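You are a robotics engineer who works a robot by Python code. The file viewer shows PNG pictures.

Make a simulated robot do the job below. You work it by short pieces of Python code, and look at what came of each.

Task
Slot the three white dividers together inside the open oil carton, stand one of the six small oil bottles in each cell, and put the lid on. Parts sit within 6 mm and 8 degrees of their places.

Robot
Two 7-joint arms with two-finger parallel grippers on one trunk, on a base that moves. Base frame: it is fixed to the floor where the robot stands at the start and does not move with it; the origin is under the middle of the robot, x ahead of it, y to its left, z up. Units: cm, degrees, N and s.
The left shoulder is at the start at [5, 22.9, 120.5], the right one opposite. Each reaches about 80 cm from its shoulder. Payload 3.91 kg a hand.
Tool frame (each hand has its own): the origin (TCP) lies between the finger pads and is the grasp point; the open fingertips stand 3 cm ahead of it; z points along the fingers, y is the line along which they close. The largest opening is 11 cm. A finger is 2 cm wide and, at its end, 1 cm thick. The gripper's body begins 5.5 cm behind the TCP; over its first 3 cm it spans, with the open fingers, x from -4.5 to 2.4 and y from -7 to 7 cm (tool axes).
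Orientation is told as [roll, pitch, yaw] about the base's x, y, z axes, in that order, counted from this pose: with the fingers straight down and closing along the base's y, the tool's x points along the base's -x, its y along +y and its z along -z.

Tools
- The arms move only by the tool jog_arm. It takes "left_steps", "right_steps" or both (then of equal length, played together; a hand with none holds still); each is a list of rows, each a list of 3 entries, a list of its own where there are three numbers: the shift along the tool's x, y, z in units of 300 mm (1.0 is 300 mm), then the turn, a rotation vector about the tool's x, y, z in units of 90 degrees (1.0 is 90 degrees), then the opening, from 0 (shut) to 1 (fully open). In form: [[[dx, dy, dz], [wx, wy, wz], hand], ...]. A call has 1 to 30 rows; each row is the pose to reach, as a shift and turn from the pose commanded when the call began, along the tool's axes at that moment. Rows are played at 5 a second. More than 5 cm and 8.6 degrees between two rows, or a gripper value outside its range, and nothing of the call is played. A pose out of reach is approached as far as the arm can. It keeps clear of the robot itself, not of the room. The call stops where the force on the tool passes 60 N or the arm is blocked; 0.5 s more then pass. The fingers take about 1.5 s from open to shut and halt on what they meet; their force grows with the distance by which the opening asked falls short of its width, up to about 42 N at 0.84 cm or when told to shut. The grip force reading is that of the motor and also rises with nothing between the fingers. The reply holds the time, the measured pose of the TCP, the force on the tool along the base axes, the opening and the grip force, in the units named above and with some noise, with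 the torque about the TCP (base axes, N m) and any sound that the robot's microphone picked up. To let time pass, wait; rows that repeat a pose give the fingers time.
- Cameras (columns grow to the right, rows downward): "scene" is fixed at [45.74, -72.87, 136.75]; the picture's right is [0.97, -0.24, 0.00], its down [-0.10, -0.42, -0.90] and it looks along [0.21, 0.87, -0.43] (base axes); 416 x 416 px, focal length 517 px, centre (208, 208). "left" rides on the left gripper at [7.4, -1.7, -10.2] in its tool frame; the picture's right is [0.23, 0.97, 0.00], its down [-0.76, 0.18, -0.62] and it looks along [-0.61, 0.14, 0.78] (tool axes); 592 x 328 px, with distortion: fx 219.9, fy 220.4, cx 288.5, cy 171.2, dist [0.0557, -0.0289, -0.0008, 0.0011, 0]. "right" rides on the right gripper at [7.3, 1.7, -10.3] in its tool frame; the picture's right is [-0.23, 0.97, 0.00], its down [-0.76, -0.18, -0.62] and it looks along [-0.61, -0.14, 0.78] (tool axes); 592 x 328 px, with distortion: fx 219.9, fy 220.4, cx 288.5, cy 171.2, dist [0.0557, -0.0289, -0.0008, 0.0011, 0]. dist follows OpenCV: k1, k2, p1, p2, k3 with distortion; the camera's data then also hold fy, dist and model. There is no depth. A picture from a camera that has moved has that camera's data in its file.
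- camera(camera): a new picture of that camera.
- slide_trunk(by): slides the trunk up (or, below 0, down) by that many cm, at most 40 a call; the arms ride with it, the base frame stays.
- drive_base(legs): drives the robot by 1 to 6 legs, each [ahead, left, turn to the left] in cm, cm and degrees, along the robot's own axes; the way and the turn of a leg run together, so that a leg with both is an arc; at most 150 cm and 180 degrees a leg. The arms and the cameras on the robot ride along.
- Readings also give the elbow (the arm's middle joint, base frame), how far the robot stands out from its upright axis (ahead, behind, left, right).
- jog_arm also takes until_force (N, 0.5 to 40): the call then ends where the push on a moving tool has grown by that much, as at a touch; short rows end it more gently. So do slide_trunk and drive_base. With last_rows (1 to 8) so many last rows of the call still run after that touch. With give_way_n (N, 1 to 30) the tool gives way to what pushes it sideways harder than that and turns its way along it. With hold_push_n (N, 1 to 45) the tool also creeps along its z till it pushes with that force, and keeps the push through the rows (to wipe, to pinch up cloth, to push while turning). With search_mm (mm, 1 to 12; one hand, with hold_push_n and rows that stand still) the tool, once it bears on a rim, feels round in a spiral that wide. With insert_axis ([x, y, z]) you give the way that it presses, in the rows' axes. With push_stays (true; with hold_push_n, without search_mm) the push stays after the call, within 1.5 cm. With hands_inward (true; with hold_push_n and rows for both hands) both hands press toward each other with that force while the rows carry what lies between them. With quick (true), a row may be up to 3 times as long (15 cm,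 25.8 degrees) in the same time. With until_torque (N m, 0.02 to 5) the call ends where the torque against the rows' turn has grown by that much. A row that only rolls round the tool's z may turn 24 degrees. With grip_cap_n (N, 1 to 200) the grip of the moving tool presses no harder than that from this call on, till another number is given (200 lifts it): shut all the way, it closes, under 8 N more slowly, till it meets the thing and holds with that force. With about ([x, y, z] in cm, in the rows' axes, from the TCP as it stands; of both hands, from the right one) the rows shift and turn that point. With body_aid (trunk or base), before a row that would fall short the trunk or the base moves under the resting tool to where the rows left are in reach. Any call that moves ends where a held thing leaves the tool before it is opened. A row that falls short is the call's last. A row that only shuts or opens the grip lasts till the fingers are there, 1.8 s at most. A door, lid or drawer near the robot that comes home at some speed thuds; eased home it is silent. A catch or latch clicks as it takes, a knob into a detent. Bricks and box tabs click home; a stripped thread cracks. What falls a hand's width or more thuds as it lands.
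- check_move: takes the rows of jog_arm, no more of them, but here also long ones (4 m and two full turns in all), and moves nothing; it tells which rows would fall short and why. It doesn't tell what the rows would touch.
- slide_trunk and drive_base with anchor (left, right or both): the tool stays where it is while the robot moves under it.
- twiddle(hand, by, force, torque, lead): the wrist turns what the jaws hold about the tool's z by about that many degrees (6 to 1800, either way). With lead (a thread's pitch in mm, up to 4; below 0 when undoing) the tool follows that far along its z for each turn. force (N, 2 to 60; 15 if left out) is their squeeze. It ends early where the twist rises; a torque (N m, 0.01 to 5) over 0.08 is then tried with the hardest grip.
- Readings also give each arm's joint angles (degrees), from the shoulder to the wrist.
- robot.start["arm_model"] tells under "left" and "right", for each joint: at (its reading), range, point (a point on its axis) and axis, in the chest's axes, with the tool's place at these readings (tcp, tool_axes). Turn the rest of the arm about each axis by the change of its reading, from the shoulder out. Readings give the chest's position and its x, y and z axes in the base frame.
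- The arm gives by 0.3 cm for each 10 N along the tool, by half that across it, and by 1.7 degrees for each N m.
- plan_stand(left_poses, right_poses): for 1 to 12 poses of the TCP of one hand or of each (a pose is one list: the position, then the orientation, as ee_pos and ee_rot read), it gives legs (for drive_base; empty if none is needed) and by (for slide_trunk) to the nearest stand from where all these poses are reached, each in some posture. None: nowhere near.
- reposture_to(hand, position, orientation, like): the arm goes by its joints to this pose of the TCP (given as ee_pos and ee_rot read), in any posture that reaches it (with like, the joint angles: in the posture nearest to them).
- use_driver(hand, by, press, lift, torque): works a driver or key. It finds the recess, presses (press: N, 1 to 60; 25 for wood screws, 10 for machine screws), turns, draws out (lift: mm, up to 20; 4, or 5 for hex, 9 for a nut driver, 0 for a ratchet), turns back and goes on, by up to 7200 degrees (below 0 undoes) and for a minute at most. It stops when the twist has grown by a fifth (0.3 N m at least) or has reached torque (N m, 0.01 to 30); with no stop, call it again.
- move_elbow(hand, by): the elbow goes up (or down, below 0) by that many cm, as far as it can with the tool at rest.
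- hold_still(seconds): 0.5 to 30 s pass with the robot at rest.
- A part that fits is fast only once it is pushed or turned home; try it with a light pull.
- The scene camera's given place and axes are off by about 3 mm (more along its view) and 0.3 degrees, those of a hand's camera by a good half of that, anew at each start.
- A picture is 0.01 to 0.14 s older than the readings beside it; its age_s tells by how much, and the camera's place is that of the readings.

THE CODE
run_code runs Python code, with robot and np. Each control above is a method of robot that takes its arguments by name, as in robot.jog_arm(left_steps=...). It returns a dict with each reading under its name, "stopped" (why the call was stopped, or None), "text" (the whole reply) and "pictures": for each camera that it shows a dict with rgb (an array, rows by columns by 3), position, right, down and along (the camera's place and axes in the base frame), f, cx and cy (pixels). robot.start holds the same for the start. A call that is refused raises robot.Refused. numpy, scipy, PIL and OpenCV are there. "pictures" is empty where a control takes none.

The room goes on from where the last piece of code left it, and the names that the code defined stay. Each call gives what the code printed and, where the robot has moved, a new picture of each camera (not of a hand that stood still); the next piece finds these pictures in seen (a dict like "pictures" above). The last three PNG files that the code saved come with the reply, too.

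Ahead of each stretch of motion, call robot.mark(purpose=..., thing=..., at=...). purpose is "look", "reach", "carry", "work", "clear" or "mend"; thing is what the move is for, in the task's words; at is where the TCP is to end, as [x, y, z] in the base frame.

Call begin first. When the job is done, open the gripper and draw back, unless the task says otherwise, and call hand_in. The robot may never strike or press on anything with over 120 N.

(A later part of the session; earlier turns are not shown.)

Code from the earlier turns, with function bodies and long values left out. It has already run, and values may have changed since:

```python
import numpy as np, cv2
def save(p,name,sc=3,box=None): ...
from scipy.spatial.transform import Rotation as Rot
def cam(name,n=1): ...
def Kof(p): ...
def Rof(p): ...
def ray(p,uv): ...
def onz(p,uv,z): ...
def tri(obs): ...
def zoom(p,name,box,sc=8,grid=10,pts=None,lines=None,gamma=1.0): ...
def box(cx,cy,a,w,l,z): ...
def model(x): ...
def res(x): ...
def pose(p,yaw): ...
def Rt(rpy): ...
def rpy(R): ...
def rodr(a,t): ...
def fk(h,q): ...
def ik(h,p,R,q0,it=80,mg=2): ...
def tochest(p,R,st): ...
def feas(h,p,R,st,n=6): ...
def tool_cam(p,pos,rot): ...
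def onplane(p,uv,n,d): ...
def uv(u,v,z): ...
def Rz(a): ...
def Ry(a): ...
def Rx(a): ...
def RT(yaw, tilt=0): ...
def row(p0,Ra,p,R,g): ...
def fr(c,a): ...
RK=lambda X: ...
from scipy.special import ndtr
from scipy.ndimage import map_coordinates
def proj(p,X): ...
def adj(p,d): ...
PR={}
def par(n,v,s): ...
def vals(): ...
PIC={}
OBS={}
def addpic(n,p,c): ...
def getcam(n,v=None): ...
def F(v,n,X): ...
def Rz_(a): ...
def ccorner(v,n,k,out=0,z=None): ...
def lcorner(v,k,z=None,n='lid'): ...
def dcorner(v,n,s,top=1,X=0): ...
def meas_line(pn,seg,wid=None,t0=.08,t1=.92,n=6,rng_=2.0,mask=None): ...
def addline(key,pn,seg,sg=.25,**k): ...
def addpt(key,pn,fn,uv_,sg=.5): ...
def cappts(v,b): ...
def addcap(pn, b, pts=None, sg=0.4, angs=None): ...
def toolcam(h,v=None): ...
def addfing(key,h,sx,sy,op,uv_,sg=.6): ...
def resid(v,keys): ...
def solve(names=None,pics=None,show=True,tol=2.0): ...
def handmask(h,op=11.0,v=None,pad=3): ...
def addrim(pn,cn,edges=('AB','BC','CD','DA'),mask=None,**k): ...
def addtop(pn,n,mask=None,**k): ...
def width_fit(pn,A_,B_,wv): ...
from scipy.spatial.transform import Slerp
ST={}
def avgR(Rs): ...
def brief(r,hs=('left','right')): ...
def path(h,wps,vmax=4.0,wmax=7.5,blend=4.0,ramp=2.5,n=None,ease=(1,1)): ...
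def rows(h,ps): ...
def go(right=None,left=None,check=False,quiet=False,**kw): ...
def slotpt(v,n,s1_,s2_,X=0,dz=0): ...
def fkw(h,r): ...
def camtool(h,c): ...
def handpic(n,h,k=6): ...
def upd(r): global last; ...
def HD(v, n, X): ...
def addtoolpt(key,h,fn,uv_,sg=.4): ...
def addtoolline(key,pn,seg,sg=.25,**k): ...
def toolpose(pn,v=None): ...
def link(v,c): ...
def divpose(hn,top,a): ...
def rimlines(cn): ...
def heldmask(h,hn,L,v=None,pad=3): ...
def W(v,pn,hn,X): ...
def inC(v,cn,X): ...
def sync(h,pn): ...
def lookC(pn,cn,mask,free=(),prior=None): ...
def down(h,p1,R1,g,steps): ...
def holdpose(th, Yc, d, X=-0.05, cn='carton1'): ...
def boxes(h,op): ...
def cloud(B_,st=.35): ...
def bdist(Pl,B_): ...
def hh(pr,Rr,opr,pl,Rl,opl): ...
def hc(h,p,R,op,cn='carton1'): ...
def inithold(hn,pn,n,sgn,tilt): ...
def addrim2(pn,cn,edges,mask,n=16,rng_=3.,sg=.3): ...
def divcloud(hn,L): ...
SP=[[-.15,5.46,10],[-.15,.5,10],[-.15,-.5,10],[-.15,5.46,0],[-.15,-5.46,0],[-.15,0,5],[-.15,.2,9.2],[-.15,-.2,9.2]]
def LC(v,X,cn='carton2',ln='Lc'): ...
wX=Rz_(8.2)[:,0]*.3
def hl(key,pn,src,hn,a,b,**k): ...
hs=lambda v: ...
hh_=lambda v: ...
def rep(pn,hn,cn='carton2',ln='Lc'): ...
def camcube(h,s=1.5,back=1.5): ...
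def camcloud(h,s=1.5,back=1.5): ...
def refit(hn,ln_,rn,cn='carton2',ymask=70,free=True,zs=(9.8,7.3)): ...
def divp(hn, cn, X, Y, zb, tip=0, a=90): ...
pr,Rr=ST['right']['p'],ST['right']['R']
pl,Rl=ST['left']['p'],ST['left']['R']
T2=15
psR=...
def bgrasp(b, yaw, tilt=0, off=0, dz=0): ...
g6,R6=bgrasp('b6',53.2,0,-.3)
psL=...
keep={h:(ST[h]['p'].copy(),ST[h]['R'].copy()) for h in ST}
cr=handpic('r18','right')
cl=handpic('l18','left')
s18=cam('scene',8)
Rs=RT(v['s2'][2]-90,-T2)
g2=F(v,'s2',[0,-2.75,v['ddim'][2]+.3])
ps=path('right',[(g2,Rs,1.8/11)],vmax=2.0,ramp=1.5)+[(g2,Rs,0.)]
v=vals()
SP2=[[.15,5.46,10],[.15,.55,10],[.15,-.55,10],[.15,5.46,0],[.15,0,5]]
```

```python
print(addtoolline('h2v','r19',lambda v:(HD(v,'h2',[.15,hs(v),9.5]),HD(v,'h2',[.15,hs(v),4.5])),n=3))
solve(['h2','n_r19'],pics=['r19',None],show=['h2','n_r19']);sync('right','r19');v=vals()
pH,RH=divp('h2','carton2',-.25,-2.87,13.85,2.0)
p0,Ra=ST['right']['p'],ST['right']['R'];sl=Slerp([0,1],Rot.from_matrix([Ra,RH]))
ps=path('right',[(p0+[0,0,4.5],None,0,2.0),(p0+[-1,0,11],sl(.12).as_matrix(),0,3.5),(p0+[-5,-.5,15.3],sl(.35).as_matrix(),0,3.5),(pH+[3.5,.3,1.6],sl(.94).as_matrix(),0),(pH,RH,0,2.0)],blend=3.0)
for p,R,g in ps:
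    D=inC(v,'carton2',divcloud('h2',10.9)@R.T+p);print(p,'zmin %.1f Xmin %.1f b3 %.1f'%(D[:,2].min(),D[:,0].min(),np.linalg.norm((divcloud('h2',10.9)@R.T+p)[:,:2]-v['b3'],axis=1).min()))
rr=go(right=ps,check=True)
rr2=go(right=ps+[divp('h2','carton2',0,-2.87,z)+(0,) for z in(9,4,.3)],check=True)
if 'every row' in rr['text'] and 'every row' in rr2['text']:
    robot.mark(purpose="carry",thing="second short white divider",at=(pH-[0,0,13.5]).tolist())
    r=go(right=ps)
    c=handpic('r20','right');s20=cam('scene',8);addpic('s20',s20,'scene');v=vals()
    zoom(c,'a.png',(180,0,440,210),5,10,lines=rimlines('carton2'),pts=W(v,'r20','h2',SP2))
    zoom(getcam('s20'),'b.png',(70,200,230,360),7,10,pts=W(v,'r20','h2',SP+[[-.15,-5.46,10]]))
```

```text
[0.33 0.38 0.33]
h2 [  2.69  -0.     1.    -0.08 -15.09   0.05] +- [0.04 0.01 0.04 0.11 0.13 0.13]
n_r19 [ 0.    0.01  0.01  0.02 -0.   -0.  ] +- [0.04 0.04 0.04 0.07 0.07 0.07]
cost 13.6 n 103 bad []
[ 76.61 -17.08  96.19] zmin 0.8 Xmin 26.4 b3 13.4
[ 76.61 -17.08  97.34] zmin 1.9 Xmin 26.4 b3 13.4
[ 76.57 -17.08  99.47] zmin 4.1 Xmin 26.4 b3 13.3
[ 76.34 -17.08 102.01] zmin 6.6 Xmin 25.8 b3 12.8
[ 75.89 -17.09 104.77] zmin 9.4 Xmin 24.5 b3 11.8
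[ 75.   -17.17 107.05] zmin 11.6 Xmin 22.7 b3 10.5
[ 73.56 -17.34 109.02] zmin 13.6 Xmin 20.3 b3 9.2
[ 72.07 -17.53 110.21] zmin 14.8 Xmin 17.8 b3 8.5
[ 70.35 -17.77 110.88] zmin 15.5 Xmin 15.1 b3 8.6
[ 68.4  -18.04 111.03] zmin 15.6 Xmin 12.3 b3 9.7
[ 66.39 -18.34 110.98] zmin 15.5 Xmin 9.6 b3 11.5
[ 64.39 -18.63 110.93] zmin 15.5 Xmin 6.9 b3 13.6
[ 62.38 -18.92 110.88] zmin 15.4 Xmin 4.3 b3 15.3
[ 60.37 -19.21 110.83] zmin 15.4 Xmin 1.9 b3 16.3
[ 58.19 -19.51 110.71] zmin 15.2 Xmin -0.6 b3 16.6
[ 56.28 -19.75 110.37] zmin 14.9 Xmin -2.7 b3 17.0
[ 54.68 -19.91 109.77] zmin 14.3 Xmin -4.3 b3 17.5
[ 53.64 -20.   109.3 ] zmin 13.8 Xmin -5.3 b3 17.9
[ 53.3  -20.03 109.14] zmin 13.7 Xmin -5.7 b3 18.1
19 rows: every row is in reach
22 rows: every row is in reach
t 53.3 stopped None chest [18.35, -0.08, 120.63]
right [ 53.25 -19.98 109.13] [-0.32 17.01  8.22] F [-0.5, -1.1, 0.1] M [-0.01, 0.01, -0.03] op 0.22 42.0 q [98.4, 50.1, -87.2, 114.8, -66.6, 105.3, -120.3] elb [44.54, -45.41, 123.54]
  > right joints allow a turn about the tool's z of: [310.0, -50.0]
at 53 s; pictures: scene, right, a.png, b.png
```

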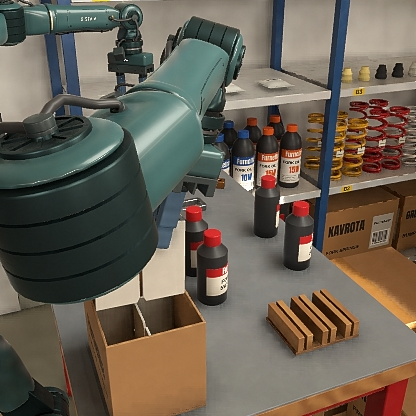

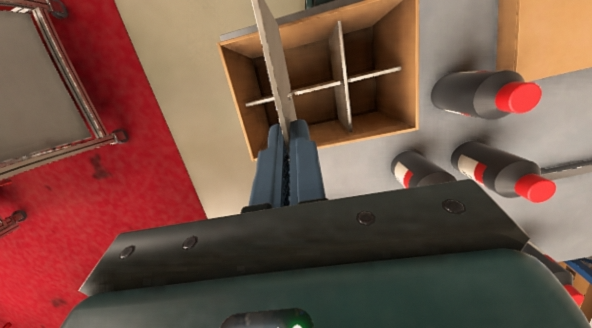

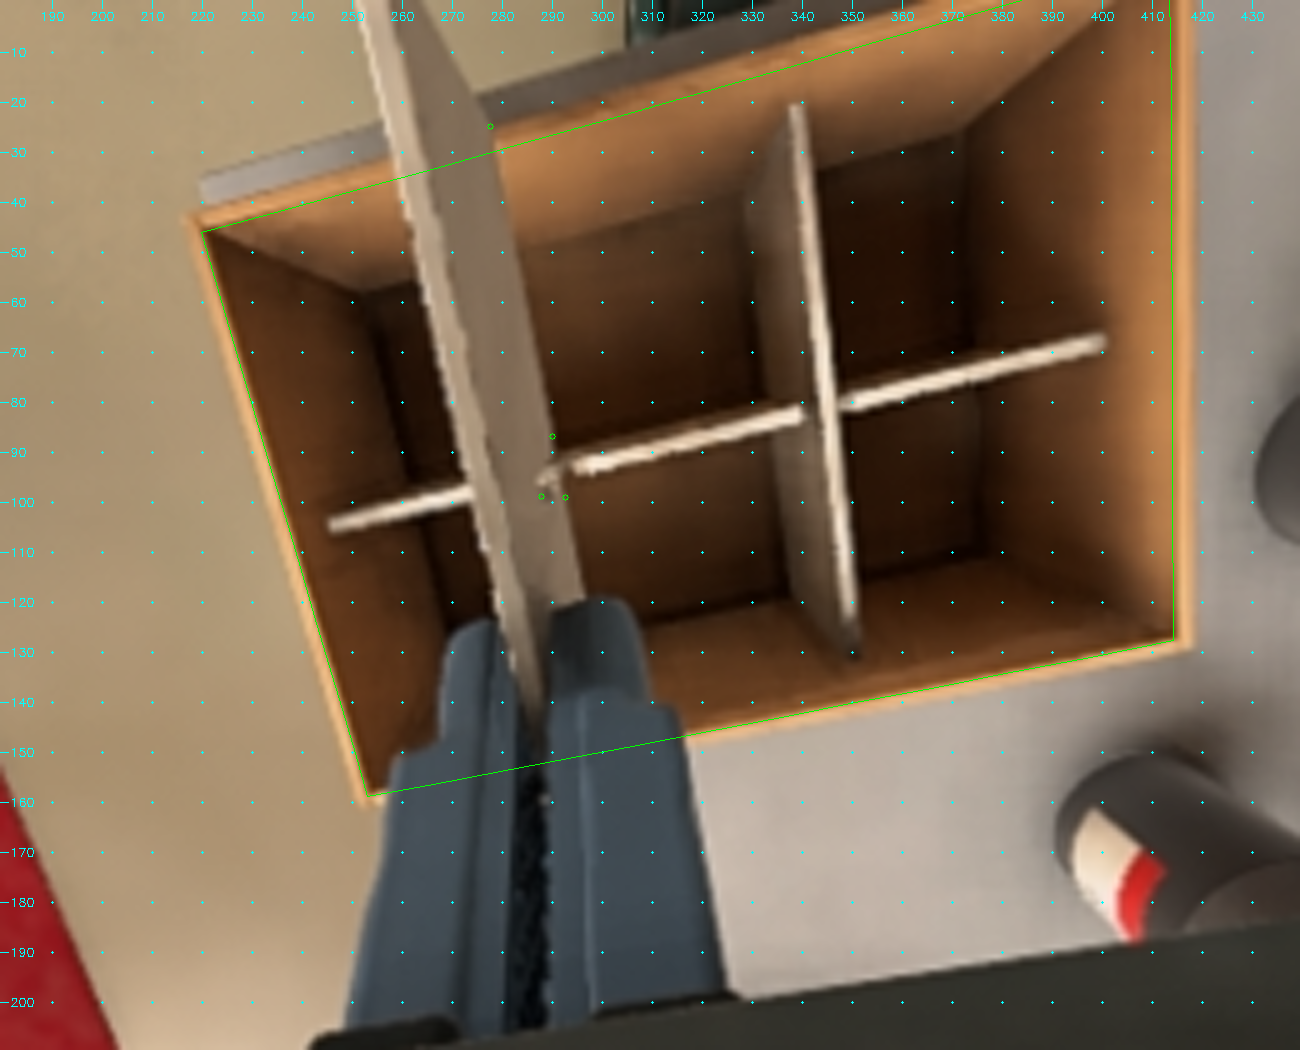

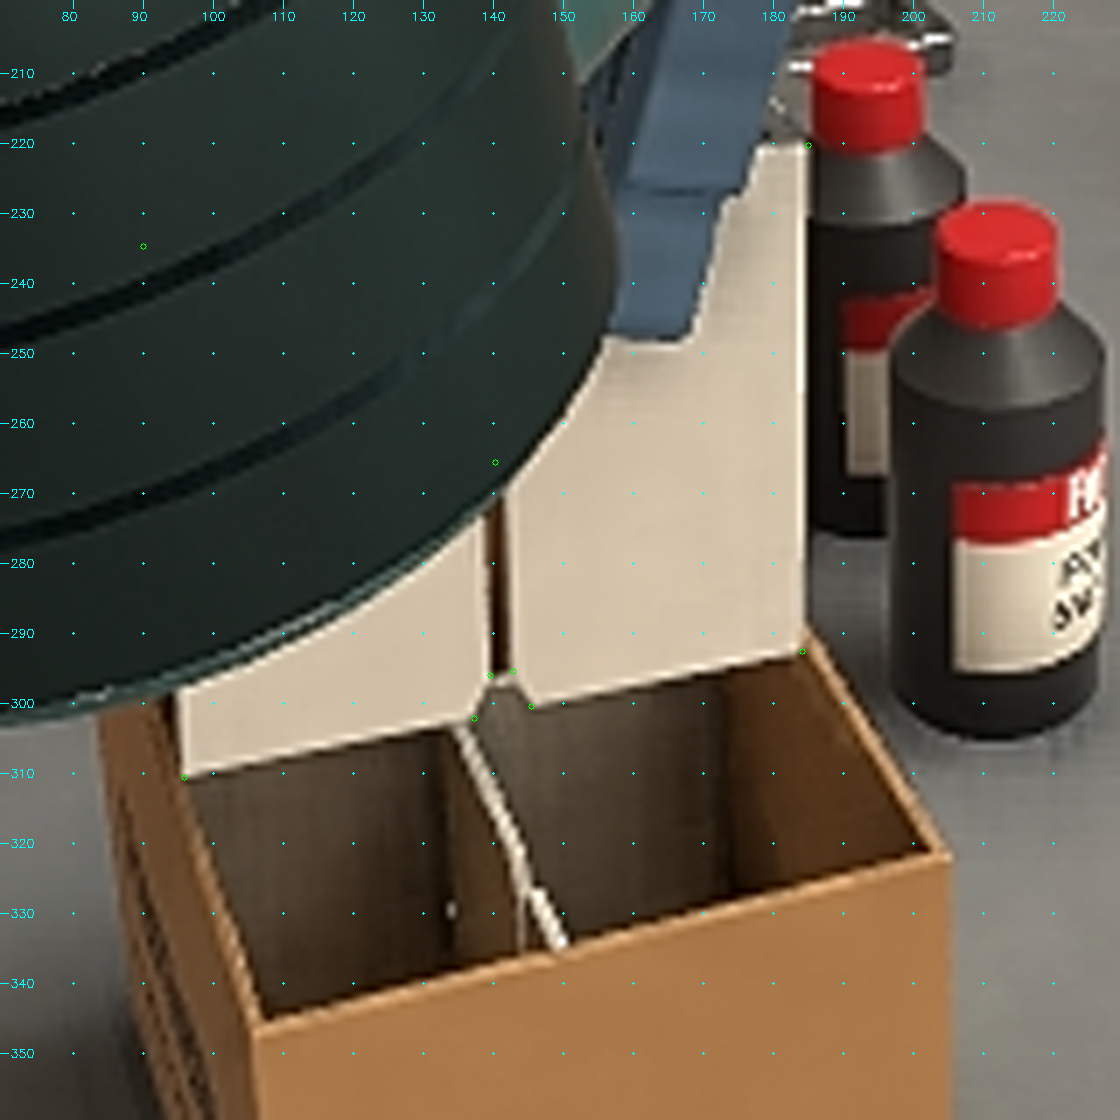

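```python
par('carton3',PR['carton2'][0],[.1,.1,.2]);par('Lc3',[0,0,0,0],[.2,.1,.5,.5]);par('Sc3',[0,2.8,0,0],[.1,.2,1,1])
def SC(v,X,cn,sn):
    q=v[sn];X=np.asarray(X,float);return F(v,cn,X@(Rz_(q[2])@Rx(q[3])).T+[q[0],q[1],.3])
M20=handmask('right',.22)|heldmask('right','h2',10.9)
addrim2('r20','carton3',('AB','BC','CD'),M20,n=10,rng_=2)
addrim2('s20','carton3',('AB',),None,n=8,rng_=1.5)
print(addline('rimBC','s20',lambda v:(ccorner(v,'carton3','B'),ccorner(v,'carton3','C')),wid=wX,t0=.03,t1=.35,n=4))
print(addline('rimDA','s20',lambda v:(ccorner(v,'carton3','A'),ccorner(v,'carton3','D')),wid=wX,t0=.03,t1=.35,n=4))
L3=lambda v,X:LC(v,X,'carton3','Lc3');wY=Rz_(8.2)[:,1]*.3
for k,(a,b) in enumerate([(-8.2,-5.5),(-2.1,2.1),(3.5,8.2)]): print(addline('Lt%d'%k,'r20',lambda v,a=a,b=b:(L3(v,[0,a,10]),L3(v,[0,b,10])),wid=wX,n=4))
for k,fn,uv_ in[('e1',lambda v:v['ddim'][1]/2,(400.7,67.7)),('e2',lambda v:-v['ddim'][1]/2,(245.3,104.7)),('m1',lambda v:-v['ddim'][4]+v['mouth'][0],(294.2,93.2)),('m2',lambda v:v['ddim'][4]-v['mouth'][0],(340,82.2))]:
    addpt('L'+k,'r20',lambda v,fn=fn:L3(v,[0,fn(v),10]),uv_,.5)
print(addline('St','r20',lambda v:(SC(v,[-5.3,.15,10],'carton3','Sc3'),SC(v,[4.5,.15,10],'carton3','Sc3')),n=8))
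hl('sb1','s20','r20','h2',lambda v:[-.15,5.3,hh_(v)],lambda v:[-.15,1.3,hh_(v)],n=4)
hl('sb2','s20','r20','h2',lambda v:[-.15,-5.3,hh_(v)],lambda v:[-.15,-1,hh_(v)],n=4)
hl('sv1','s20','r20','h2',lambda v:[.15,-hs(v),.5],lambda v:[.15,-hs(v),9.5],n=6)
hl('sv2','s20','r20','h2',lambda v:[-.15,hs(v),8.5],lambda v:[-.15,hs(v),9.9],n=2)
addpt('sslot','s20',lambda v:W(v,'r20','h2',[0,0,7.5]),(140.9,283),[.3,3])
print(addtoolline('h2e2','r20',lambda v:(HD(v,'h2',[-.15,5,0]),HD(v,'h2',[-.15,0,0]))),addtoolline('h2b','r20',lambda v:(HD(v,'h2',[.15,5.3,hh_(v)]),HD(v,'h2',[.15,.8,hh_(v)]))),addtoolline('h2v2','r20',lambda v:(HD(v,'h2',[.15,hs(v),9.5]),HD(v,'h2',[.15,hs(v),4.5])),n=3))
addcap('r20','b1');addcap('r20','b2')
solve(['carton3','Lc3','Sc3','h2','n_r20','n_r19','b1','b2'],show=['carton3','Lc3','Sc3','h2','n_r20','b1','b2'])
rep('r20','h2','carton3','Lc3')
```

```text
r20 AB [-0.35 -0.32 -0.32 -0.32 -0.27 -0.3  -0.3  -0.32 -0.3  -0.25]
r20 BC [-0.3  -0.3  -0.3  -0.32 -0.4 ]
r20 CD [0.75 0.78 0.8  0.7  0.68 0.58 0.63 0.83 1.13]
s20 AB [0.23 0.18 0.18 0.18 0.1  0.18 0.15]
[-0.17 -0.22 -0.25 -0.25]
[-0.22 -0.15 -0.27]
[-0.37 -0.52 -0.52 -0.6 ]
[-0.55 -0.6  -0.6  -0.7 ]
[-0.67 -0.67 -0.7  -0.7 ]
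[-0.37 -0.32 -0.4  -0.42 -0.35 -0.4  -0.3 ]
sb1 [0.28 0.2  0.23 0.28]
sb2 [-0.27 -0.3  -0.3  -0.25]
sv1 [-0.62 -0.67 -0.77 -0.82 -0.92 -0.82]
sv2 [0.1 0. ]
[-0.1  -0.12  0.13  0.18] [-0.25 -0.25 -0.17 -0.25] [0.18 0.03]
carton3 [ 49.93 -17.63   8.21] +- [0.01 0.01 0.08]
Lc3 [-0.01 -0.08  0.06 -0.02] +- [0.08 0.03 0.11 0.46]
Sc3 [-0.    2.79  0.01  0.03] +- [0.1  0.13 0.23 0.75]
h2 [  2.65  -0.     0.97  -0.18 -15.04   0.13] +- [0.02 0.01 0.02 0.06 0.11 0.1 ]
n_r20 [-0.04  0.01  0.04  0.02  0.02  0.  ] +- [0.03 0.02 0.02 0.05 0.04 0.04]
b1 [52.29  1.19] +- [0.01 0.01]
b2 [62.21  5.7 ] +- [0.01 0.01]
cost 123.8 n 979 bad [(('r3', 'm11'), [-1.0, -3.6]), (('r20', 'Lm1'), [5.4, -1.1]), (('s20', 'sv2'), [-2.4, -2.0])]
held [[-5.66, -2.89, 14.01], [-0.2, -2.9, 13.83], [5.27, -2.9, 13.64], [-0.03, -2.88, 18.82], [0.14, -2.87, 23.82]]
slot [[-0.02, 2.73, 10.3], [-0.02, 2.73, 5.3], [-0.02, 2.73, 0.3], [-0.01, -2.9, 10.3], [-0.01, -2.9, 5.3], [-0.01, -2.9, 0.3]]
at 53 s; pictures: none, as the robot has not moved
```

```python
del OBS[('r20','Lm1')]
sync('right','r20')
way=[(-.15,13.45,2.3),(-.07,13.12,2.5),(.06,13.0,2.5),(.06,12.7,2.2),(.04,12.3,1.3),(.0,11.8,.4),(0,11.3,0)]+[(-.01,z,0) for z in list(np.arange(10.8,.7,-.5))+[.42,.22]]
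print(len(way))
ps=[divp('h2','carton3',X,-2.89,z,t)+(0,) for X,z,t in way]
robot.mark(purpose="work",thing="second short white divider (slot it in)",at=ps[-1][0].tolist())
r=go(right=ps,until_force=4.5)
cr=handpic('r21','right');rep('r21','h2','carton3','Lc3')
save(cr,'b.png',2.5)
```

```text
30
t 59.6 stopped None chest [18.26, 0.04, 120.56]
right [ 53.02 -20.03  95.68] [-0.23 15.14  8.35] F [-0.1, 0.1, 0.2] M [0.02, 0.02, 0.0] op 0.22 42.0 q [85.4, 50.8, -97.1, 116.8, -84.8, 90.1, -122.6] elb [44.48, -45.64, 118.38]
  > right joints allow a turn about the tool's z of: [290.0, -50.0]
held [[-5.59, -2.85, 0.31], [-0.12, -2.84, 0.3], [5.35, -2.84, 0.29], [-0.11, -2.84, 5.3], [-0.1, -2.83, 10.3]]
slot [[-0.02, 2.73, 10.3], [-0.02, 2.73, 5.3], [-0.02, 2.73, 0.3], [-0.01, -2.9, 10.3], [-0.01, -2.9, 5.3], [-0.01, -2.9, 0.3]]
at 60 s; pictures: scene, right, b.png
```

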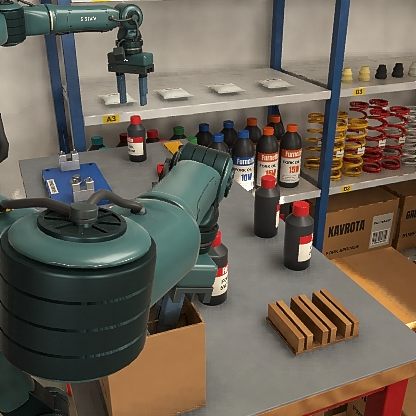

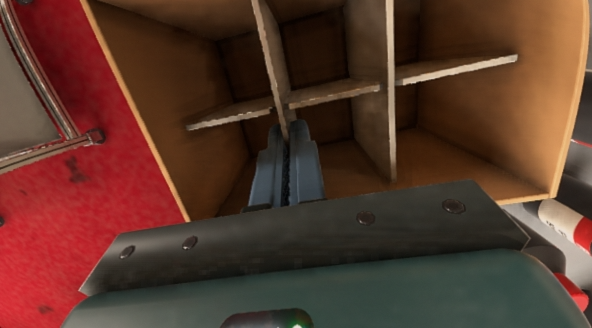

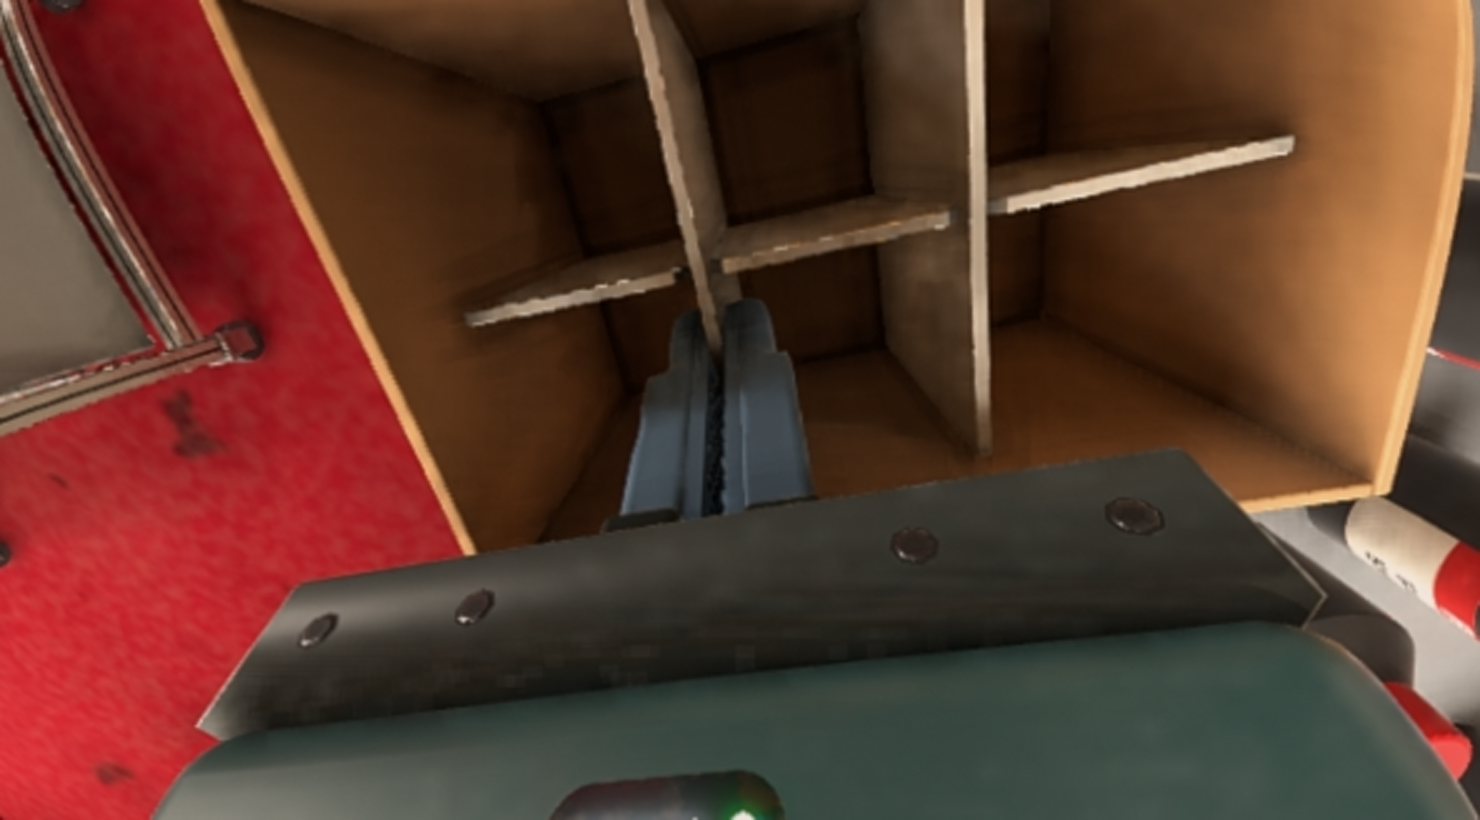

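```python
def release(h,op,thing,rise=6):
    p,R=ST[h]['p'].copy(),ST[h]['R'].copy()
    robot.mark(purpose="clear",thing=thing,at=(p+[0,0,rise]).tolist())
    r=go(**{h:[(p,R,op/11)]},quiet=True);print('opened',r[h+'_opening'],r[h+'_ft_force'],r['stopped'])
    ST[h]['p'],ST[h]['R']=(p+ST[h]['p'])/2,avgR([R,ST[h]['R']])
release('right',1.4,"second short white divider")
p0=ST['right']['p'];g3,R3=bgrasp('b3',-36.8,0,-.3)
ps=path('right',[(p0+[0,0,7.5],None,1.8/11,2.5),(g3+[-2,-3,6.5],RT(-30,-2),5/11),(g3+[0,0,4.5],R3,5/11,3)],blend=3)
print([round(hc('right',p,R,g*11,'carton3'),1) for p,R,g in ps])
robot.mark(purpose="reach",thing="first small oil bottle",at=g3.tolist())
r=go(right=ps)
c=handpic('r22','right');addcap('r22','b3');solve(['b3','n_r22'],show=['b3','n_r22']);v=vals()
zoom(getcam('r22'),'a.png',(200,0,400,220),5,10,pts=cappts(v,'b3')[::4])
s22=cam('scene',8);addpic('s22',s22,'scene');zoom(getcam('s22'),'c.png',(60,230,230,416),6,10,lines=rimlines('carton3'))
```

```text
opened 1.42 [0.5, 0.4, 0.1] None
[np.float64(1.2), np.float64(1.6), np.float64(2.2), np.float64(2.5), np.float64(2.3), np.float64(2.3), np.float64(2.9), np.float64(3.4), np.float64(4.2), np.float64(5.1), np.float64(5.8), np.float64(6.5), np.float64(6.8)]
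t 63.8 stopped None chest [18.39, 0.09, 120.6]
right [ 63.05  -2.93 103.28] [  0.04   0.34 -36.8 ] F [-0.3, 0.2, 1.4] M [0.04, 0.0, -0.01] op 4.95 0.1 q [96.0, 19.5, -94.4, 93.9, -84.2, 87.0, -69.2] elb [52.92, -31.22, 123.64]
  > right joints allow a turn about the tool's z of: [240.0, -100.0]
b3 [63.25 -3.19] +- [0.01 0.01]
n_r22 [ 0.01  0.08  0.04  0.09 -0.01 -0.  ] +- [0.02 0.02 0.04 0.06 0.06 0.07]
cost 120.9 n 989 bad [(('r3', 'm11'), [-1.0, -3.6]), (('s20', 'sv2'), [-2.4, -2.0])]
at 64 s; pictures: scene, right, a.png, c.png
```

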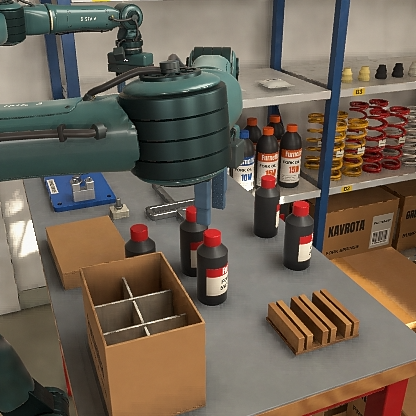

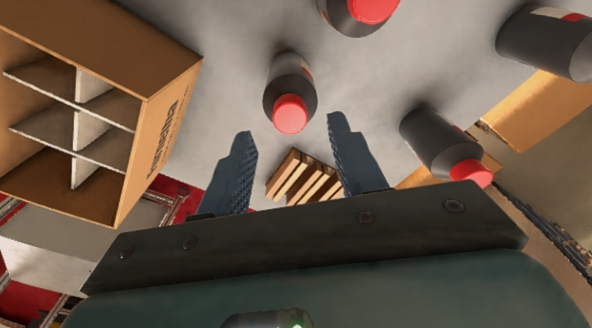

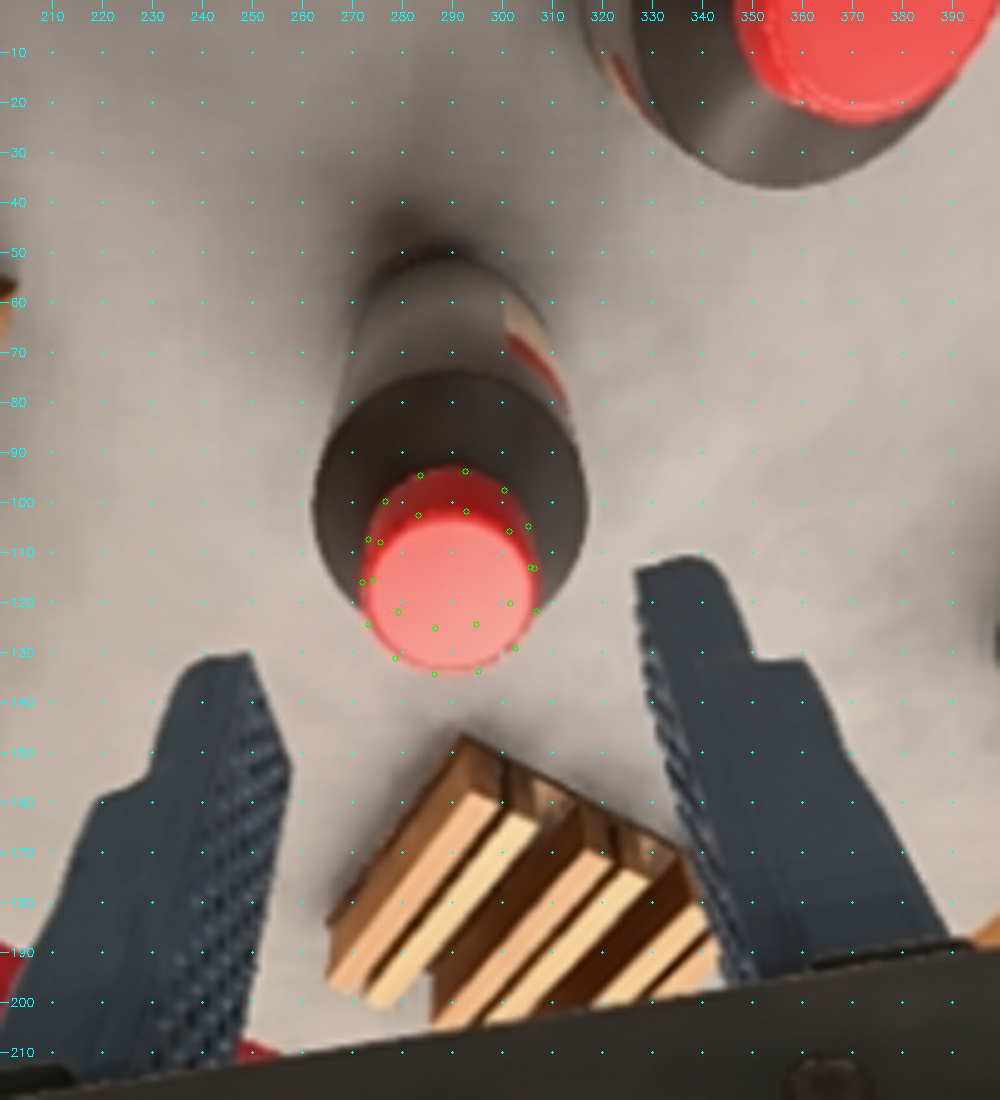

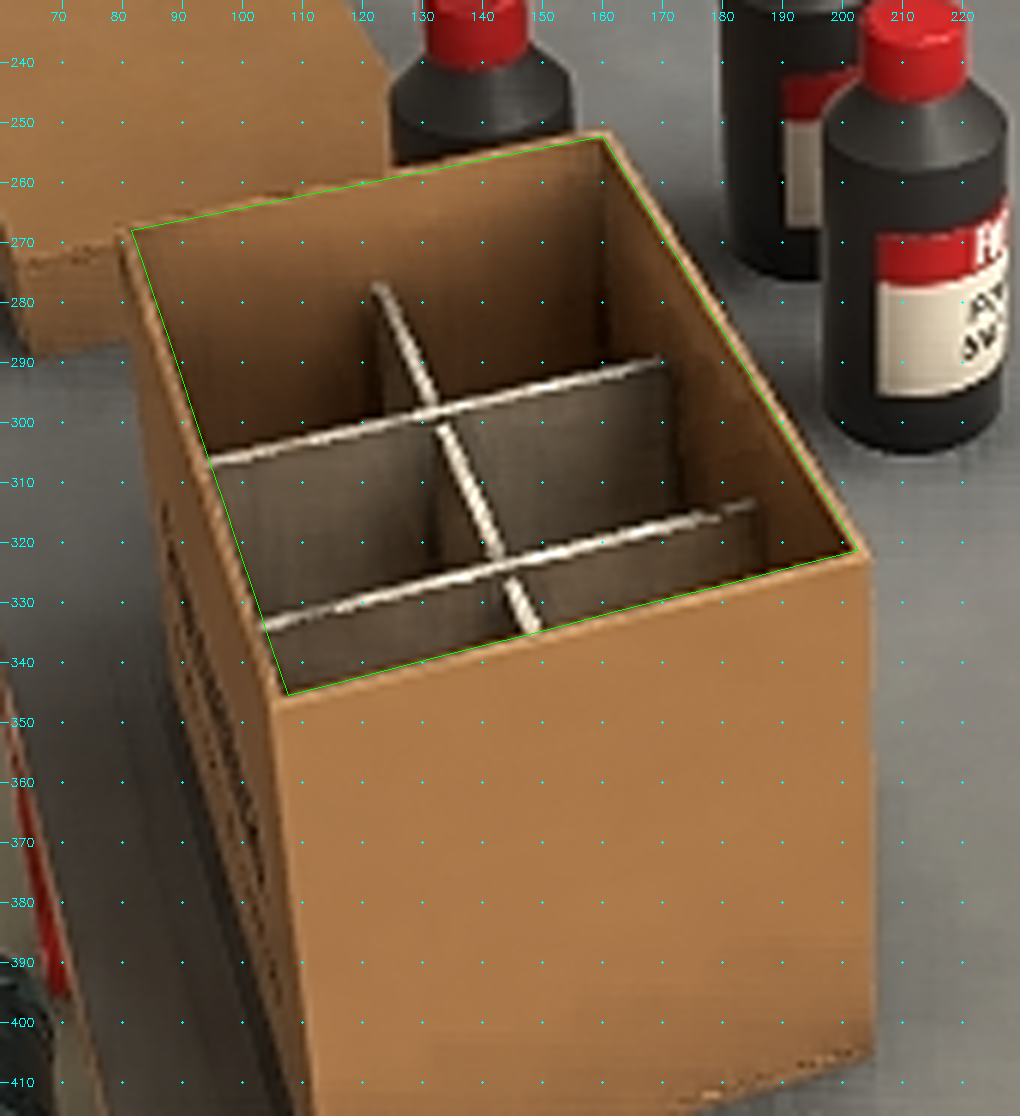

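```python
def meas_curve(c,P_,rng_=2.5,mask=None,sig=.85,mincon=14):
    q=proj(c,P_);t=np.gradient(q,axis=0);t/=np.linalg.norm(t,axis=1)[:,None];nv=np.c_[-t[:,1],t[:,0]];im=c['rgb'].astype(float);H,W_=im.shape[:2];out=[]
    ds=np.arange(-rng_-2.5,rng_+2.51,.25)
    for i in range(len(q)):
        if not(6<q[i,0]<W_-7 and 6<q[i,1]<H-7):continue
        if mask is not None and mask[int(q[i,1]),int(q[i,0])]:continue
        pp=q[i]+ds[:,None,None]*nv[i]+np.array([-1,0,1])[None,:,None]*t[i]
        I=np.stack([map_coordinates(im[...,k],[pp[...,1],pp[...,0]],order=1).mean(1) for k in range(3)],1);best=None
        for d0 in np.arange(-rng_,rng_+.01,.1):
            m=abs(ds-d0)<=2.5;M=np.c_[np.ones(m.sum()),ndtr((ds[m]-d0)/sig)];co=np.linalg.lstsq(M,I[m],rcond=None)[0];con=np.linalg.norm(co[1]);e=np.sqrt(((M@co-I[m])**2).mean())
            if best is None or con>best[0]:best=(con,d0,e)
        if best[0]>mincon and best[2]<.1*best[0] and abs(best[1])<rng_-.05:out.append((i,q[i]+nv[i]*best[1],nv[i],best[1]))
    return out
def addcurve(key,pn,fn,sg=.35,tool=False,**k):
    v=vals();h=PIC[pn][1];c=dict(toolcam(h),rgb=PIC[pn][0]['rgb']) if tool else getcam(pn);o=meas_curve(c,fn(v),**k);kk=(None if tool else pn,key);OBS.pop(kk,None)
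    if not o:return []
    ii=[a[0] for a in o];uvs=np.array([a[1] for a in o]);nv=np.array([a[2] for a in o])
    OBS[kk]=lambda v,c:((proj(toolcam(h,v) if tool else c,fn(v)[ii])-uvs)*nv).sum(1)/sg
    return np.round([a[3] for a in o],1)
def arc(r,z,a0,a1,n): a=np.radians(np.linspace(a0,a1,n));return np.c_[r*np.cos(a),r*np.sin(a),z+0*a]
par('bsh',[2.5,8.8],[.1,.3])
def addbottle(pn,b,mask=None):
    v=vals();d=getcam(pn)['position'][:2]-v[b];a=np.degrees(np.arctan2(d[1],d[0]));ce=lambda v:np.r_[v[b],v['zt'][0]]
    print(addcurve(b+'sh',pn,lambda v:ce(v)+arc(v['bsh'][0],v['bsh'][1],a-130,a+130,21),mask=mask),addcurve(b+'cb',pn,lambda v:ce(v)+arc(v['bdim'][0],v['bdim'][2],a-60,a+60,7),mask=mask))
addbottle('r22','b3');addbottle('l18','b6')
def newstate(k,old):
    par('carton%d'%k,PR['carton%d'%old][0],[.15,.15,.5]);par('Lc%d'%k,[0,0,0,0],[.12,.1,.5,.3]);par('Sa%d'%k,[0,2.82,0,0],[.1,.12,.7,.3]);par('Sb%d'%k,[0,-2.82,0,0],[.1,.12,.7,.3])
    return ['carton%d'%k,'Lc%d'%k,'Sa%d'%k,'Sb%d'%k]
def addgrid(pn,k,mask=None,rng_=2.,rim=('AB','BC','CD','DA'),Ls=((-8.2,-3.6),(-2.1,2.1),(3.6,8.2)),Ss=((-5.3,-.5),(.5,5.3)),quiet=False):
    cn='carton%d'%k;out=[]
    for e in rim:
        v=vals();a,b=ccorner(v,cn,e[0]),ccorner(v,cn,e[1]);w=np.cross(b-a,[0,0,1]);w*=.3/np.linalg.norm(w)
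        out.append((e,addline('rim'+e,pn,lambda v,e=e:(ccorner(v,cn,e[0]),ccorner(v,cn,e[1])),wid=w,mask=mask,n=10,t0=.03,t1=.97,rng_=rng_,sg=.35)))
    for i,(a,b) in enumerate(Ls): out.append(('L',addline('Lt%d'%i,pn,lambda v,a=a,b=b:(LC(v,[0,a,10],cn,'Lc%d'%k),LC(v,[0,b,10],cn,'Lc%d'%k)),wid=wX,n=3,mask=mask,rng_=rng_,sg=.35)))
    for s_ in('Sa','Sb'):
        for i,(a,b) in enumerate(Ss): out.append((s_,addline(s_+str(i),pn,lambda v,a=a,b=b,s_=s_:(SC(v,[a,0,10],cn,s_+str(k)),SC(v,[b,0,10],cn,s_+str(k))),wid=wY,n=3,mask=mask,rng_=rng_,sg=.35)))
    if not quiet: print(pn,[(a,np.round(b,1).tolist()) for a,b in out if len(b)])
nm=newstate(4,3)
addgrid('s22',4,Ls=((-4.3,-3.3),(-2.1,2.1),(3.6,8.2)),Ss=((-3.5,-.5),(.5,5.3)))
addgrid('r22',4,handmask('right',4.95),Ls=((-8.2,-3.6),(-2.1,2.1)),Ss=((-5.3,-.5),(.5,2.5)))
solve(nm+['n_r22','n_l18','b3','b6','bsh','bdim'],show=nm+['n_r22','b3','b6','bsh','bdim'])
def cell(k,sx,j):
    v=vals();L,Sa,Sb=v['Lc%d'%k],v['Sa%d'%k],v['Sb%d'%k];Y=5.66*j;X=2.85*sx
    xl=L[0]-np.radians(L[2])*Y+np.radians(L[3])*10;ys=lambda q:q[1]+np.radians(q[2])*X-np.radians(q[3])*10
    a,b=(v['cdim'][:2]-.3)/2
    lo,hi={1:(ys(Sa)+.15,b),0:(ys(Sb)+.15,ys(Sa)-.15),-1:(-b,ys(Sb)-.15)}[j]
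    return np.array([(xl+sx*.15+sx*a)/2,(lo+hi)/2]),(round(a-sx*xl-.15,2),round(hi-lo,2))
for sx in(-1,1):
    for j in(-1,0,1):print(sx,j,cell(4,sx,j))
```

```text
[ 0.8  0.7  0.4  0.2 -0.1  0.2  0.5  0.   0.5  0.  -0.5 -0.5 -0.5 -0.2  0.3 -0.2 -0.3  0.   0.3  0.5  0.8] [0.  0.2 0.3 0.4 0.4 0.3 0.3]
[ 1.2  0.9  0.5  0.3  0.  -0.6 -0.6  2.4 -2.3  0.8 -0.2 -0.2  0.2  0.3  0.7  1. ] [ 0.   0.  -0.1 -0.5 -0.5 -0.5 -0.2]
s22 [('AB', [0.2, 0.2, 0.2, 0.2, 0.2, 0.2, 0.2, 0.2, 0.2]), ('BC', [-0.6, -0.6, -0.6, -0.5, -0.4, -0.4, -0.3, -0.3, -0.2, -0.2]), ('CD', [0.1, 0.1, 0.0, -0.0, -0.5]), ('DA', [0.4, 0.5, 0.5, 0.4, 0.7]), ('L', [-1.0, -0.9, -0.8]), ('L', [-0.5, -0.4, -0.3]), ('Sa', [-0.4, -0.4, -0.4]), ('Sa', [-0.4, -0.3, -0.2]), ('Sb', [0.0, 0.0, 0.1]), ('Sb', [0.1, 0.0])]
r22 [('AB', [-0.7, -0.7, -0.6, -0.6, -0.5, -0.4, -0.4, -0.3]), ('BC', [-1.3, -1.2, -1.2, -1.1, -1.0, -0.8, -0.7, -0.6, -0.6]), ('CD', [0.2, 0.4, 0.4, 0.6, 0.8, 1.0]), ('L', [-1.8, -1.8, -1.8]), ('L', [-1.5, -1.2, -1.2]), ('Sa', [-1.6, -1.5, -1.4]), ('Sa', [-1.2, -1.2, -1.1]), ('Sb', [-0.7, -0.6, -0.5]), ('Sb', [-0.6, -0.6, -0.5])]
carton4 [ 49.87 -17.65   7.98] +- [0.01 0.01 0.09]
Lc4 [-0.04 -0.   -0.23 -0.04] +- [0.05 0.1  0.17 0.28]
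Sa4 [-0.    2.89  0.03 -0.08] +- [0.1  0.05 0.31 0.28]
Sb4 [-0.   -2.81  0.16 -0.01] +- [0.1  0.05 0.37 0.28]
n_r22 [ 0.01  0.11  0.04  0.1  -0.03  0.1 ] +- [0.02 0.02 0.02 0.05 0.05 0.04]
b3 [63.25 -3.2 ] +- [0.01 0.01]
b6 [58.94 65.05] +- [0.03 0.05]
bsh [2.51 8.99] +- [0.01 0.04]
bdim [ 1.4  12.27 10.6 ] +- [0.01 0.01 0.02]
cost 157.2 n 1127 bad [(('r3', 'm11'), [-1.0, -3.6]), (('s20', 'sv2'), [-2.4, -2.0]), (('l18', 'b6sh'), [-1.1, -0.4, 0.2, 0.2, 0.4, 1.5, 0.8, -8.3, 4.2, -3.4, 0.1, 0.7, 0.2, 0.5, -0.1, -0.7])]
-1 -1 (array([-2.88, -5.68]), (np.float64(5.33), np.float64(5.41)))
-1 0 (array([-2.87,  0.04]), (np.float64(5.36), np.float64(5.42)))
-1 1 (array([-2.86,  5.72]), (np.float64(5.38), np.float64(5.33)))
1 -1 (array([ 2.82, -5.67]), (np.float64(5.46), np.float64(5.43)))
1 0 (array([2.83, 0.05]), (np.float64(5.44), np.float64(5.41)))
1 1 (array([2.84, 5.72]), (np.float64(5.42), np.float64(5.32)))
at 64 s; pictures: none, as the robot has not moved
```

```python
del OBS[('l18','b6sh')]
def HB(v,n,X):
    q=v[n];X=np.asarray(X,float);Y=(X-[0,0,11.45])*[1,-1,-1];return q[:3]+Y@Rot.from_rotvec([q[3],q[4],0],degrees=True).as_matrix().T
def grabbottle(h,b,yaw,tilt,off,pn,pn2,thing):
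    sync(h,pn);g,R=bgrasp(b,yaw,tilt,off)
    robot.mark(purpose="reach",thing=thing,at=g.tolist())
    ps=path(h,[(g,R,3.7/11)],vmax=1.8,ramp=1.5)+[(g,R,0.)]
    r=go(**{h:ps});print('aim',g)
    c=handpic(pn2,h);v=vals();p,Rw=toolpose(pn2);x=Rw.T@(np.r_[v[b],v['zt'][0]+11.45]-p);up=Rw.T@[0,0,-1.]
    hn='h'+b;par(hn,[x[0],0,x[2],0,np.degrees(np.arctan2(up[0],up[2]))],[.12,.03,.06,.3,.3]);print('expected',x,PR[hn][0])
    fitheld(h,hn,pn2);return hn
def fitheld(h,hn,pn,bottom=False):
    m=handmask(h,PIC[pn][0]['op'],pad=4)
    for it in range(2):
        o=[addcurve(hn+'sh'+pn,pn,lambda v:HB(v,hn,arc(v['bsh'][0],v['bsh'][1],-95,95,19)),tool=True,mask=m),addcurve(hn+'cb'+pn,pn,lambda v:HB(v,hn,arc(v['bdim'][0],v['bdim'][2],-55,55,9)),tool=True,mask=m)]
        if bottom:o.append(addcurve(hn+'bo'+pn,pn,lambda v:HB(v,hn,arc(v['bsh'][0],.25,-60,60,9)),tool=True,mask=m,sg=.5))
        if it==0:print(o)
        solve([hn],pics=[None],show=[hn] if it else False)
    v=vals();c=dict(toolcam(h),rgb=PIC[pn][0]['rgb'])
    zoom(c,'h.png',(220,20,360,180),6,10,pts=np.r_[HB(v,hn,arc(2.5,v['bsh'][1],-95,95,9)),HB(v,hn,arc(1.4,v['bdim'][2],-60,60,5)),HB(v,hn,arc(2.5,.25,-60,60,5)),HB(v,hn,arc(1.4,12.27,-180,150,12))])
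hn=grabbottle('right','b3',-36.8,0,-.3,'r22','r23',"first small oil bottle")
```

```text
t 65.7 stopped None chest [18.4, 0.09, 120.6]
right [63.   -2.97 98.66] [  0.08   0.12 -36.73] F [0.3, -0.6, 0.8] M [-0.02, 0.03, -0.02] op 2.71 42.4 q [91.7, 19.4, -97.4, 94.3, -88.9, 82.9, -68.5] elb [53.22, -31.24, 121.24]
  > right joints allow a turn about the tool's z of: [240.0, -100.0]
aim [63.01 -3.02 98.73]
expected [-0.34 -0.04  2.08] [-0.34  0.    2.08  0.   -0.12]
[array([1.3, 0.8, 0.8, 1. , 1.5, 1.5, 1. , 1. , 1. , 1.4, 0.4, 0. ]), array([1.4, 1.7, 1.7, 1.7, 1.5, 1.4, 0.7])]
cost 19.8 n 129 bad []
hb3 [-0.25  0.01  2.12 -0.06 -0.27] +- [0.02 0.01 0.05 0.27 0.27]
cost 19.7 n 129 bad []
at 66 s; pictures: scene, right, h.png
```

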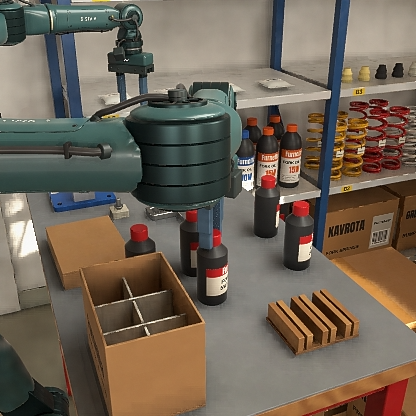

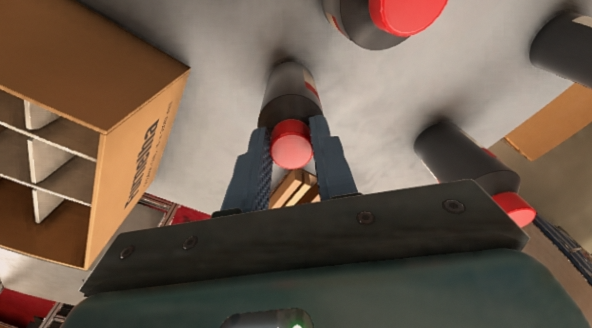

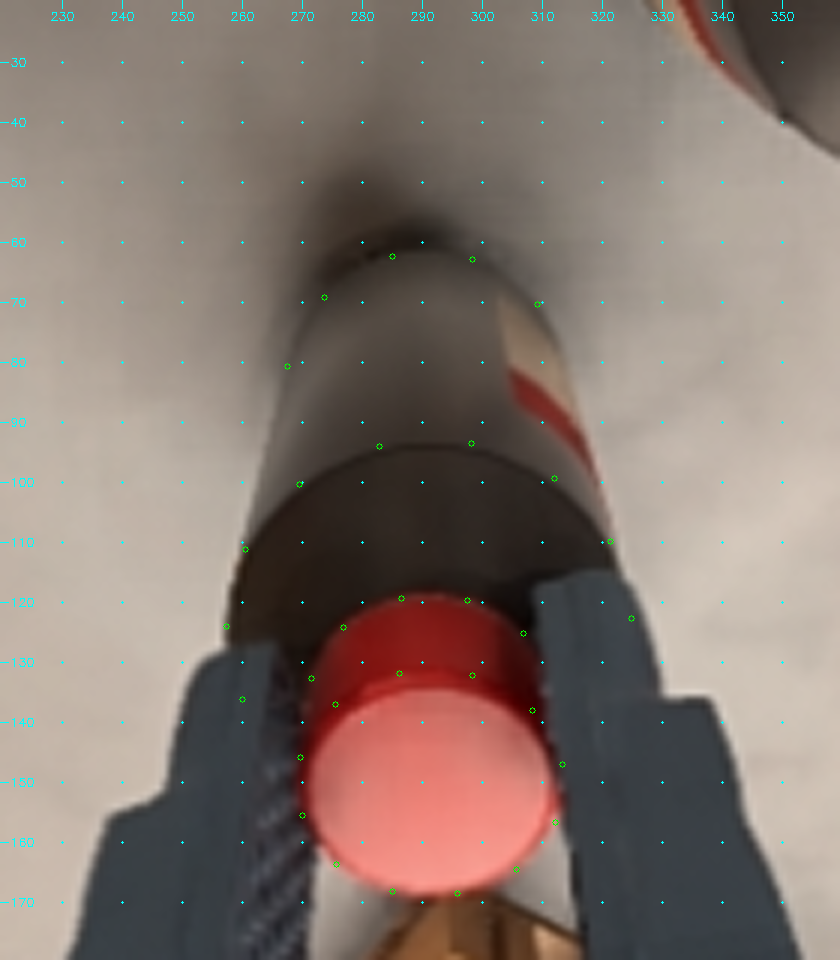

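```python
def botp(hn,cn,X,Y,zb,yaw):
    v=vals();q=v[hn];Rq=Rot.from_rotvec([q[3],q[4],0],degrees=True).as_matrix();R=RT(yaw)@Rq.T
    return F(v,cn,[X,Y,zb])-R@HB(v,hn,[0,0,0]),R
BC_=np.concatenate([arc(2.5,z,0,345,24) for z in np.linspace(0,9,19)])
def bclear(hn,p,R,cn,others=()):
    v=vals();Pw=HB(v,hn,BC_)@R.T+p;Pl=inC(v,cn,Pw);a,b=5.55,8.39
    d=bdist(Pl,[((a,a+.3),(-b,b),(0,13.1)),((-a-.3,-a),(-b,b),(0,13.1)),((-a,a),(b,b+.3),(0,13.1)),((-a,a),(-b-.3,-b),(0,13.1))])
    o=[np.hypot(np.maximum(0,np.linalg.norm(Pw[:,:2]-v[k],axis=1)-2.5),np.maximum(0,Pw[:,2]-97.3)).min() for k in others]
    return round(float(d),2),round(float(min(o+[99])),1)
def dense(ps,p0,R0_):
    out=[];a=(p0,R0_)
    for p,R,g in ps: out+=[((a[0]+p)/2,avgR([a[1],R])),(p,R)];a=(p,R)
    return out
def carry(h,hn,k,sx,j,yaw,others,thing,zh=11.0,via=None,run=True,vmax=4.0):
    cn='carton%d'%k;c_,_=cell(k,sx,j);X,Y=c_[0]-.3*sx,c_[1]-.3*j
    pH,RH=botp(hn,cn,X,Y,zh,yaw);p0,Ra=ST[h]['p'],ST[h]['R'];sl=Slerp([0,1],Rot.from_matrix([Ra,RH]))
    top=pH[2]+(15.6-zh);d=pH-p0;d[2]=0;L_=np.linalg.norm(d);d/=L_
    w=[(p0+[0,0,5],None,0,2.6),(np.r_[p0[:2]+d[:2]*min(2.5,L_/6),top],sl(.12).as_matrix(),0)]+(via or [])+[(np.r_[pH[:2],top],RH,0),(pH,RH,0,1.8)]
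    ps=path(h,w,blend=2.6,vmax=vmax)
    print('clear',[bclear(hn,p,R,cn,others) for p,R in dense(ps,p0,Ra)][1::2],'min',min(bclear(hn,p,R,cn,others)[0] for p,R in dense(ps,p0,Ra)))
    rr=go(**{h:ps+([botp(hn,cn,c_[0],c_[1],.3,yaw)+(0,)] if len(ps)<30 else [])},check=True)
    if run and 'every row' in rr['text']:
        robot.mark(purpose="carry",thing=thing,at=botp(hn,cn,c_[0],c_[1],.3,yaw)[0].tolist());return go(**{h:ps})
    return ps
def heldbmask(h,hn,pad=3):
    v=vals();m=np.zeros((328,592),np.uint8);P_=HB(v,hn,np.r_[BC_,arc(1.4,12.3,0,345,24)]);cv2.fillConvexPoly(m,cv2.convexHull(proj(toolcam(h,v),P_).round().astype(np.int32)),1)
    return cv2.dilate(m,np.ones((2*pad+1,)*2,np.uint8))>0
def WB(v,pn,hn,X): p,R=toolpose(pn,v);return HB(v,hn,X)@R.T+p
def gridlines(k):
    v=vals();cn='carton%d'%k
    return rimlines(cn)+[(LC(v,[0,-8.3,10],cn,'Lc%d'%k),LC(v,[0,8.3,10],cn,'Lc%d'%k))]+[(SC(v,[-5.45,0,10],cn,s_+str(k)),SC(v,[5.45,0,10],cn,s_+str(k))) for s_ in('Sa','Sb')]
def hoverlook(h,hn,pn,k,sx,j,extra=None):
    handpic(pn,h);fitheld(h,hn,pn,True);m=handmask(h,2.71)|heldbmask(h,hn)
    if extra is not None:m|=extra(pn)
    addgrid(pn,k,m,rng_=2.5);solve(['n_'+pn],pics=[pn],show=['n_'+pn]);v=vals()
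    print('bottom',inC(v,'carton%d'%k,WB(v,pn,hn,[0,0,0])),'cap',inC(v,'carton%d'%k,WB(v,pn,hn,[0,0,11.45])),'cell',cell(k,sx,j))
    zoom(getcam(pn),'a.png',(130,0,450,210),4.5,20,lines=gridlines(k),pts=WB(v,pn,hn,arc(2.5,.25,-90,90,7)))
sync('right','r23')
r=carry('right','hb3',4,1,-1,-36.8,['b1','b2'],"first small oil bottle")
hoverlook('right','hb3','r24',4,1,-1)
```

```text
clear [(7.79, 3.9), (7.79, 3.9), (7.68, 4.0), (7.21, 4.4), (6.48, 5.2), (5.74, 6.9), (4.19, 8.4), (2.74, 10.2), (2.5, 12.7), (2.5, 15.5), (2.33, 17.9), (1.23, 18.8), (0.52, 18.8), (0.52, 18.8), (0.52, 18.8)] min 0.52
16 rows: every row is in reach
t 69.1 stopped None chest [18.4, 0.08, 120.59]
right [ 52.67 -22.49 109.72] [  0.15   0.14 -36.68] F [0.3, -0.6, -2.0] M [0.02, 0.02, 0.03] op 2.71 42.1 q [102.4, 61.6, -86.6, 127.8, -76.4, 97.4, -76.0] elb [39.49, -48.98, 124.14]
  > right joints allow a turn about the tool's z of: [250.0, -90.0]
[array([ 0. ,  0.5,  0.5,  0.5,  0.3, -0.2, -0.5, -0.2,  0.3,  0.2,  0. ]), array([-0.1, -0.1,  0.2,  0. ,  0. ,  0.2, -0.5]), array([ 1.8,  0.9,  2. ,  0.3,  0.3, -0.1,  0.2, -1.3])]
cost 31.6 n 155 bad []
hb3 [-0.24  0.01  2.09 -0.51 -0.1 ] +- [0.02 0.01 0.04 0.17 0.13]
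cost 32.6 n 155 bad []
r24 [('AB', [-0.3, -0.3, -0.3, -0.2, -0.3]), ('BC', [-0.4, -0.4, -0.3, -0.2, -0.3]), ('DA', [0.2, 0.4]), ('L', [-0.3, -0.3]), ('Sa', [-0.4]), ('Sb', [-0.2, -0.1, -0.3])]
n_r24 [ 0.01  0.02  0.01  0.03 -0.01 -0.  ] +- [0.02 0.02 0.03 0.06 0.06 0.06]
cost 0.7 n 18 bad []
bottom [ 2.39 -5.26 11.06] cap [ 2.3  -5.36 22.51] cell (array([ 2.82, -5.67]), (np.float64(5.46), np.float64(5.43)))
at 69 s; pictures: scene, right, h.png, a.png
```

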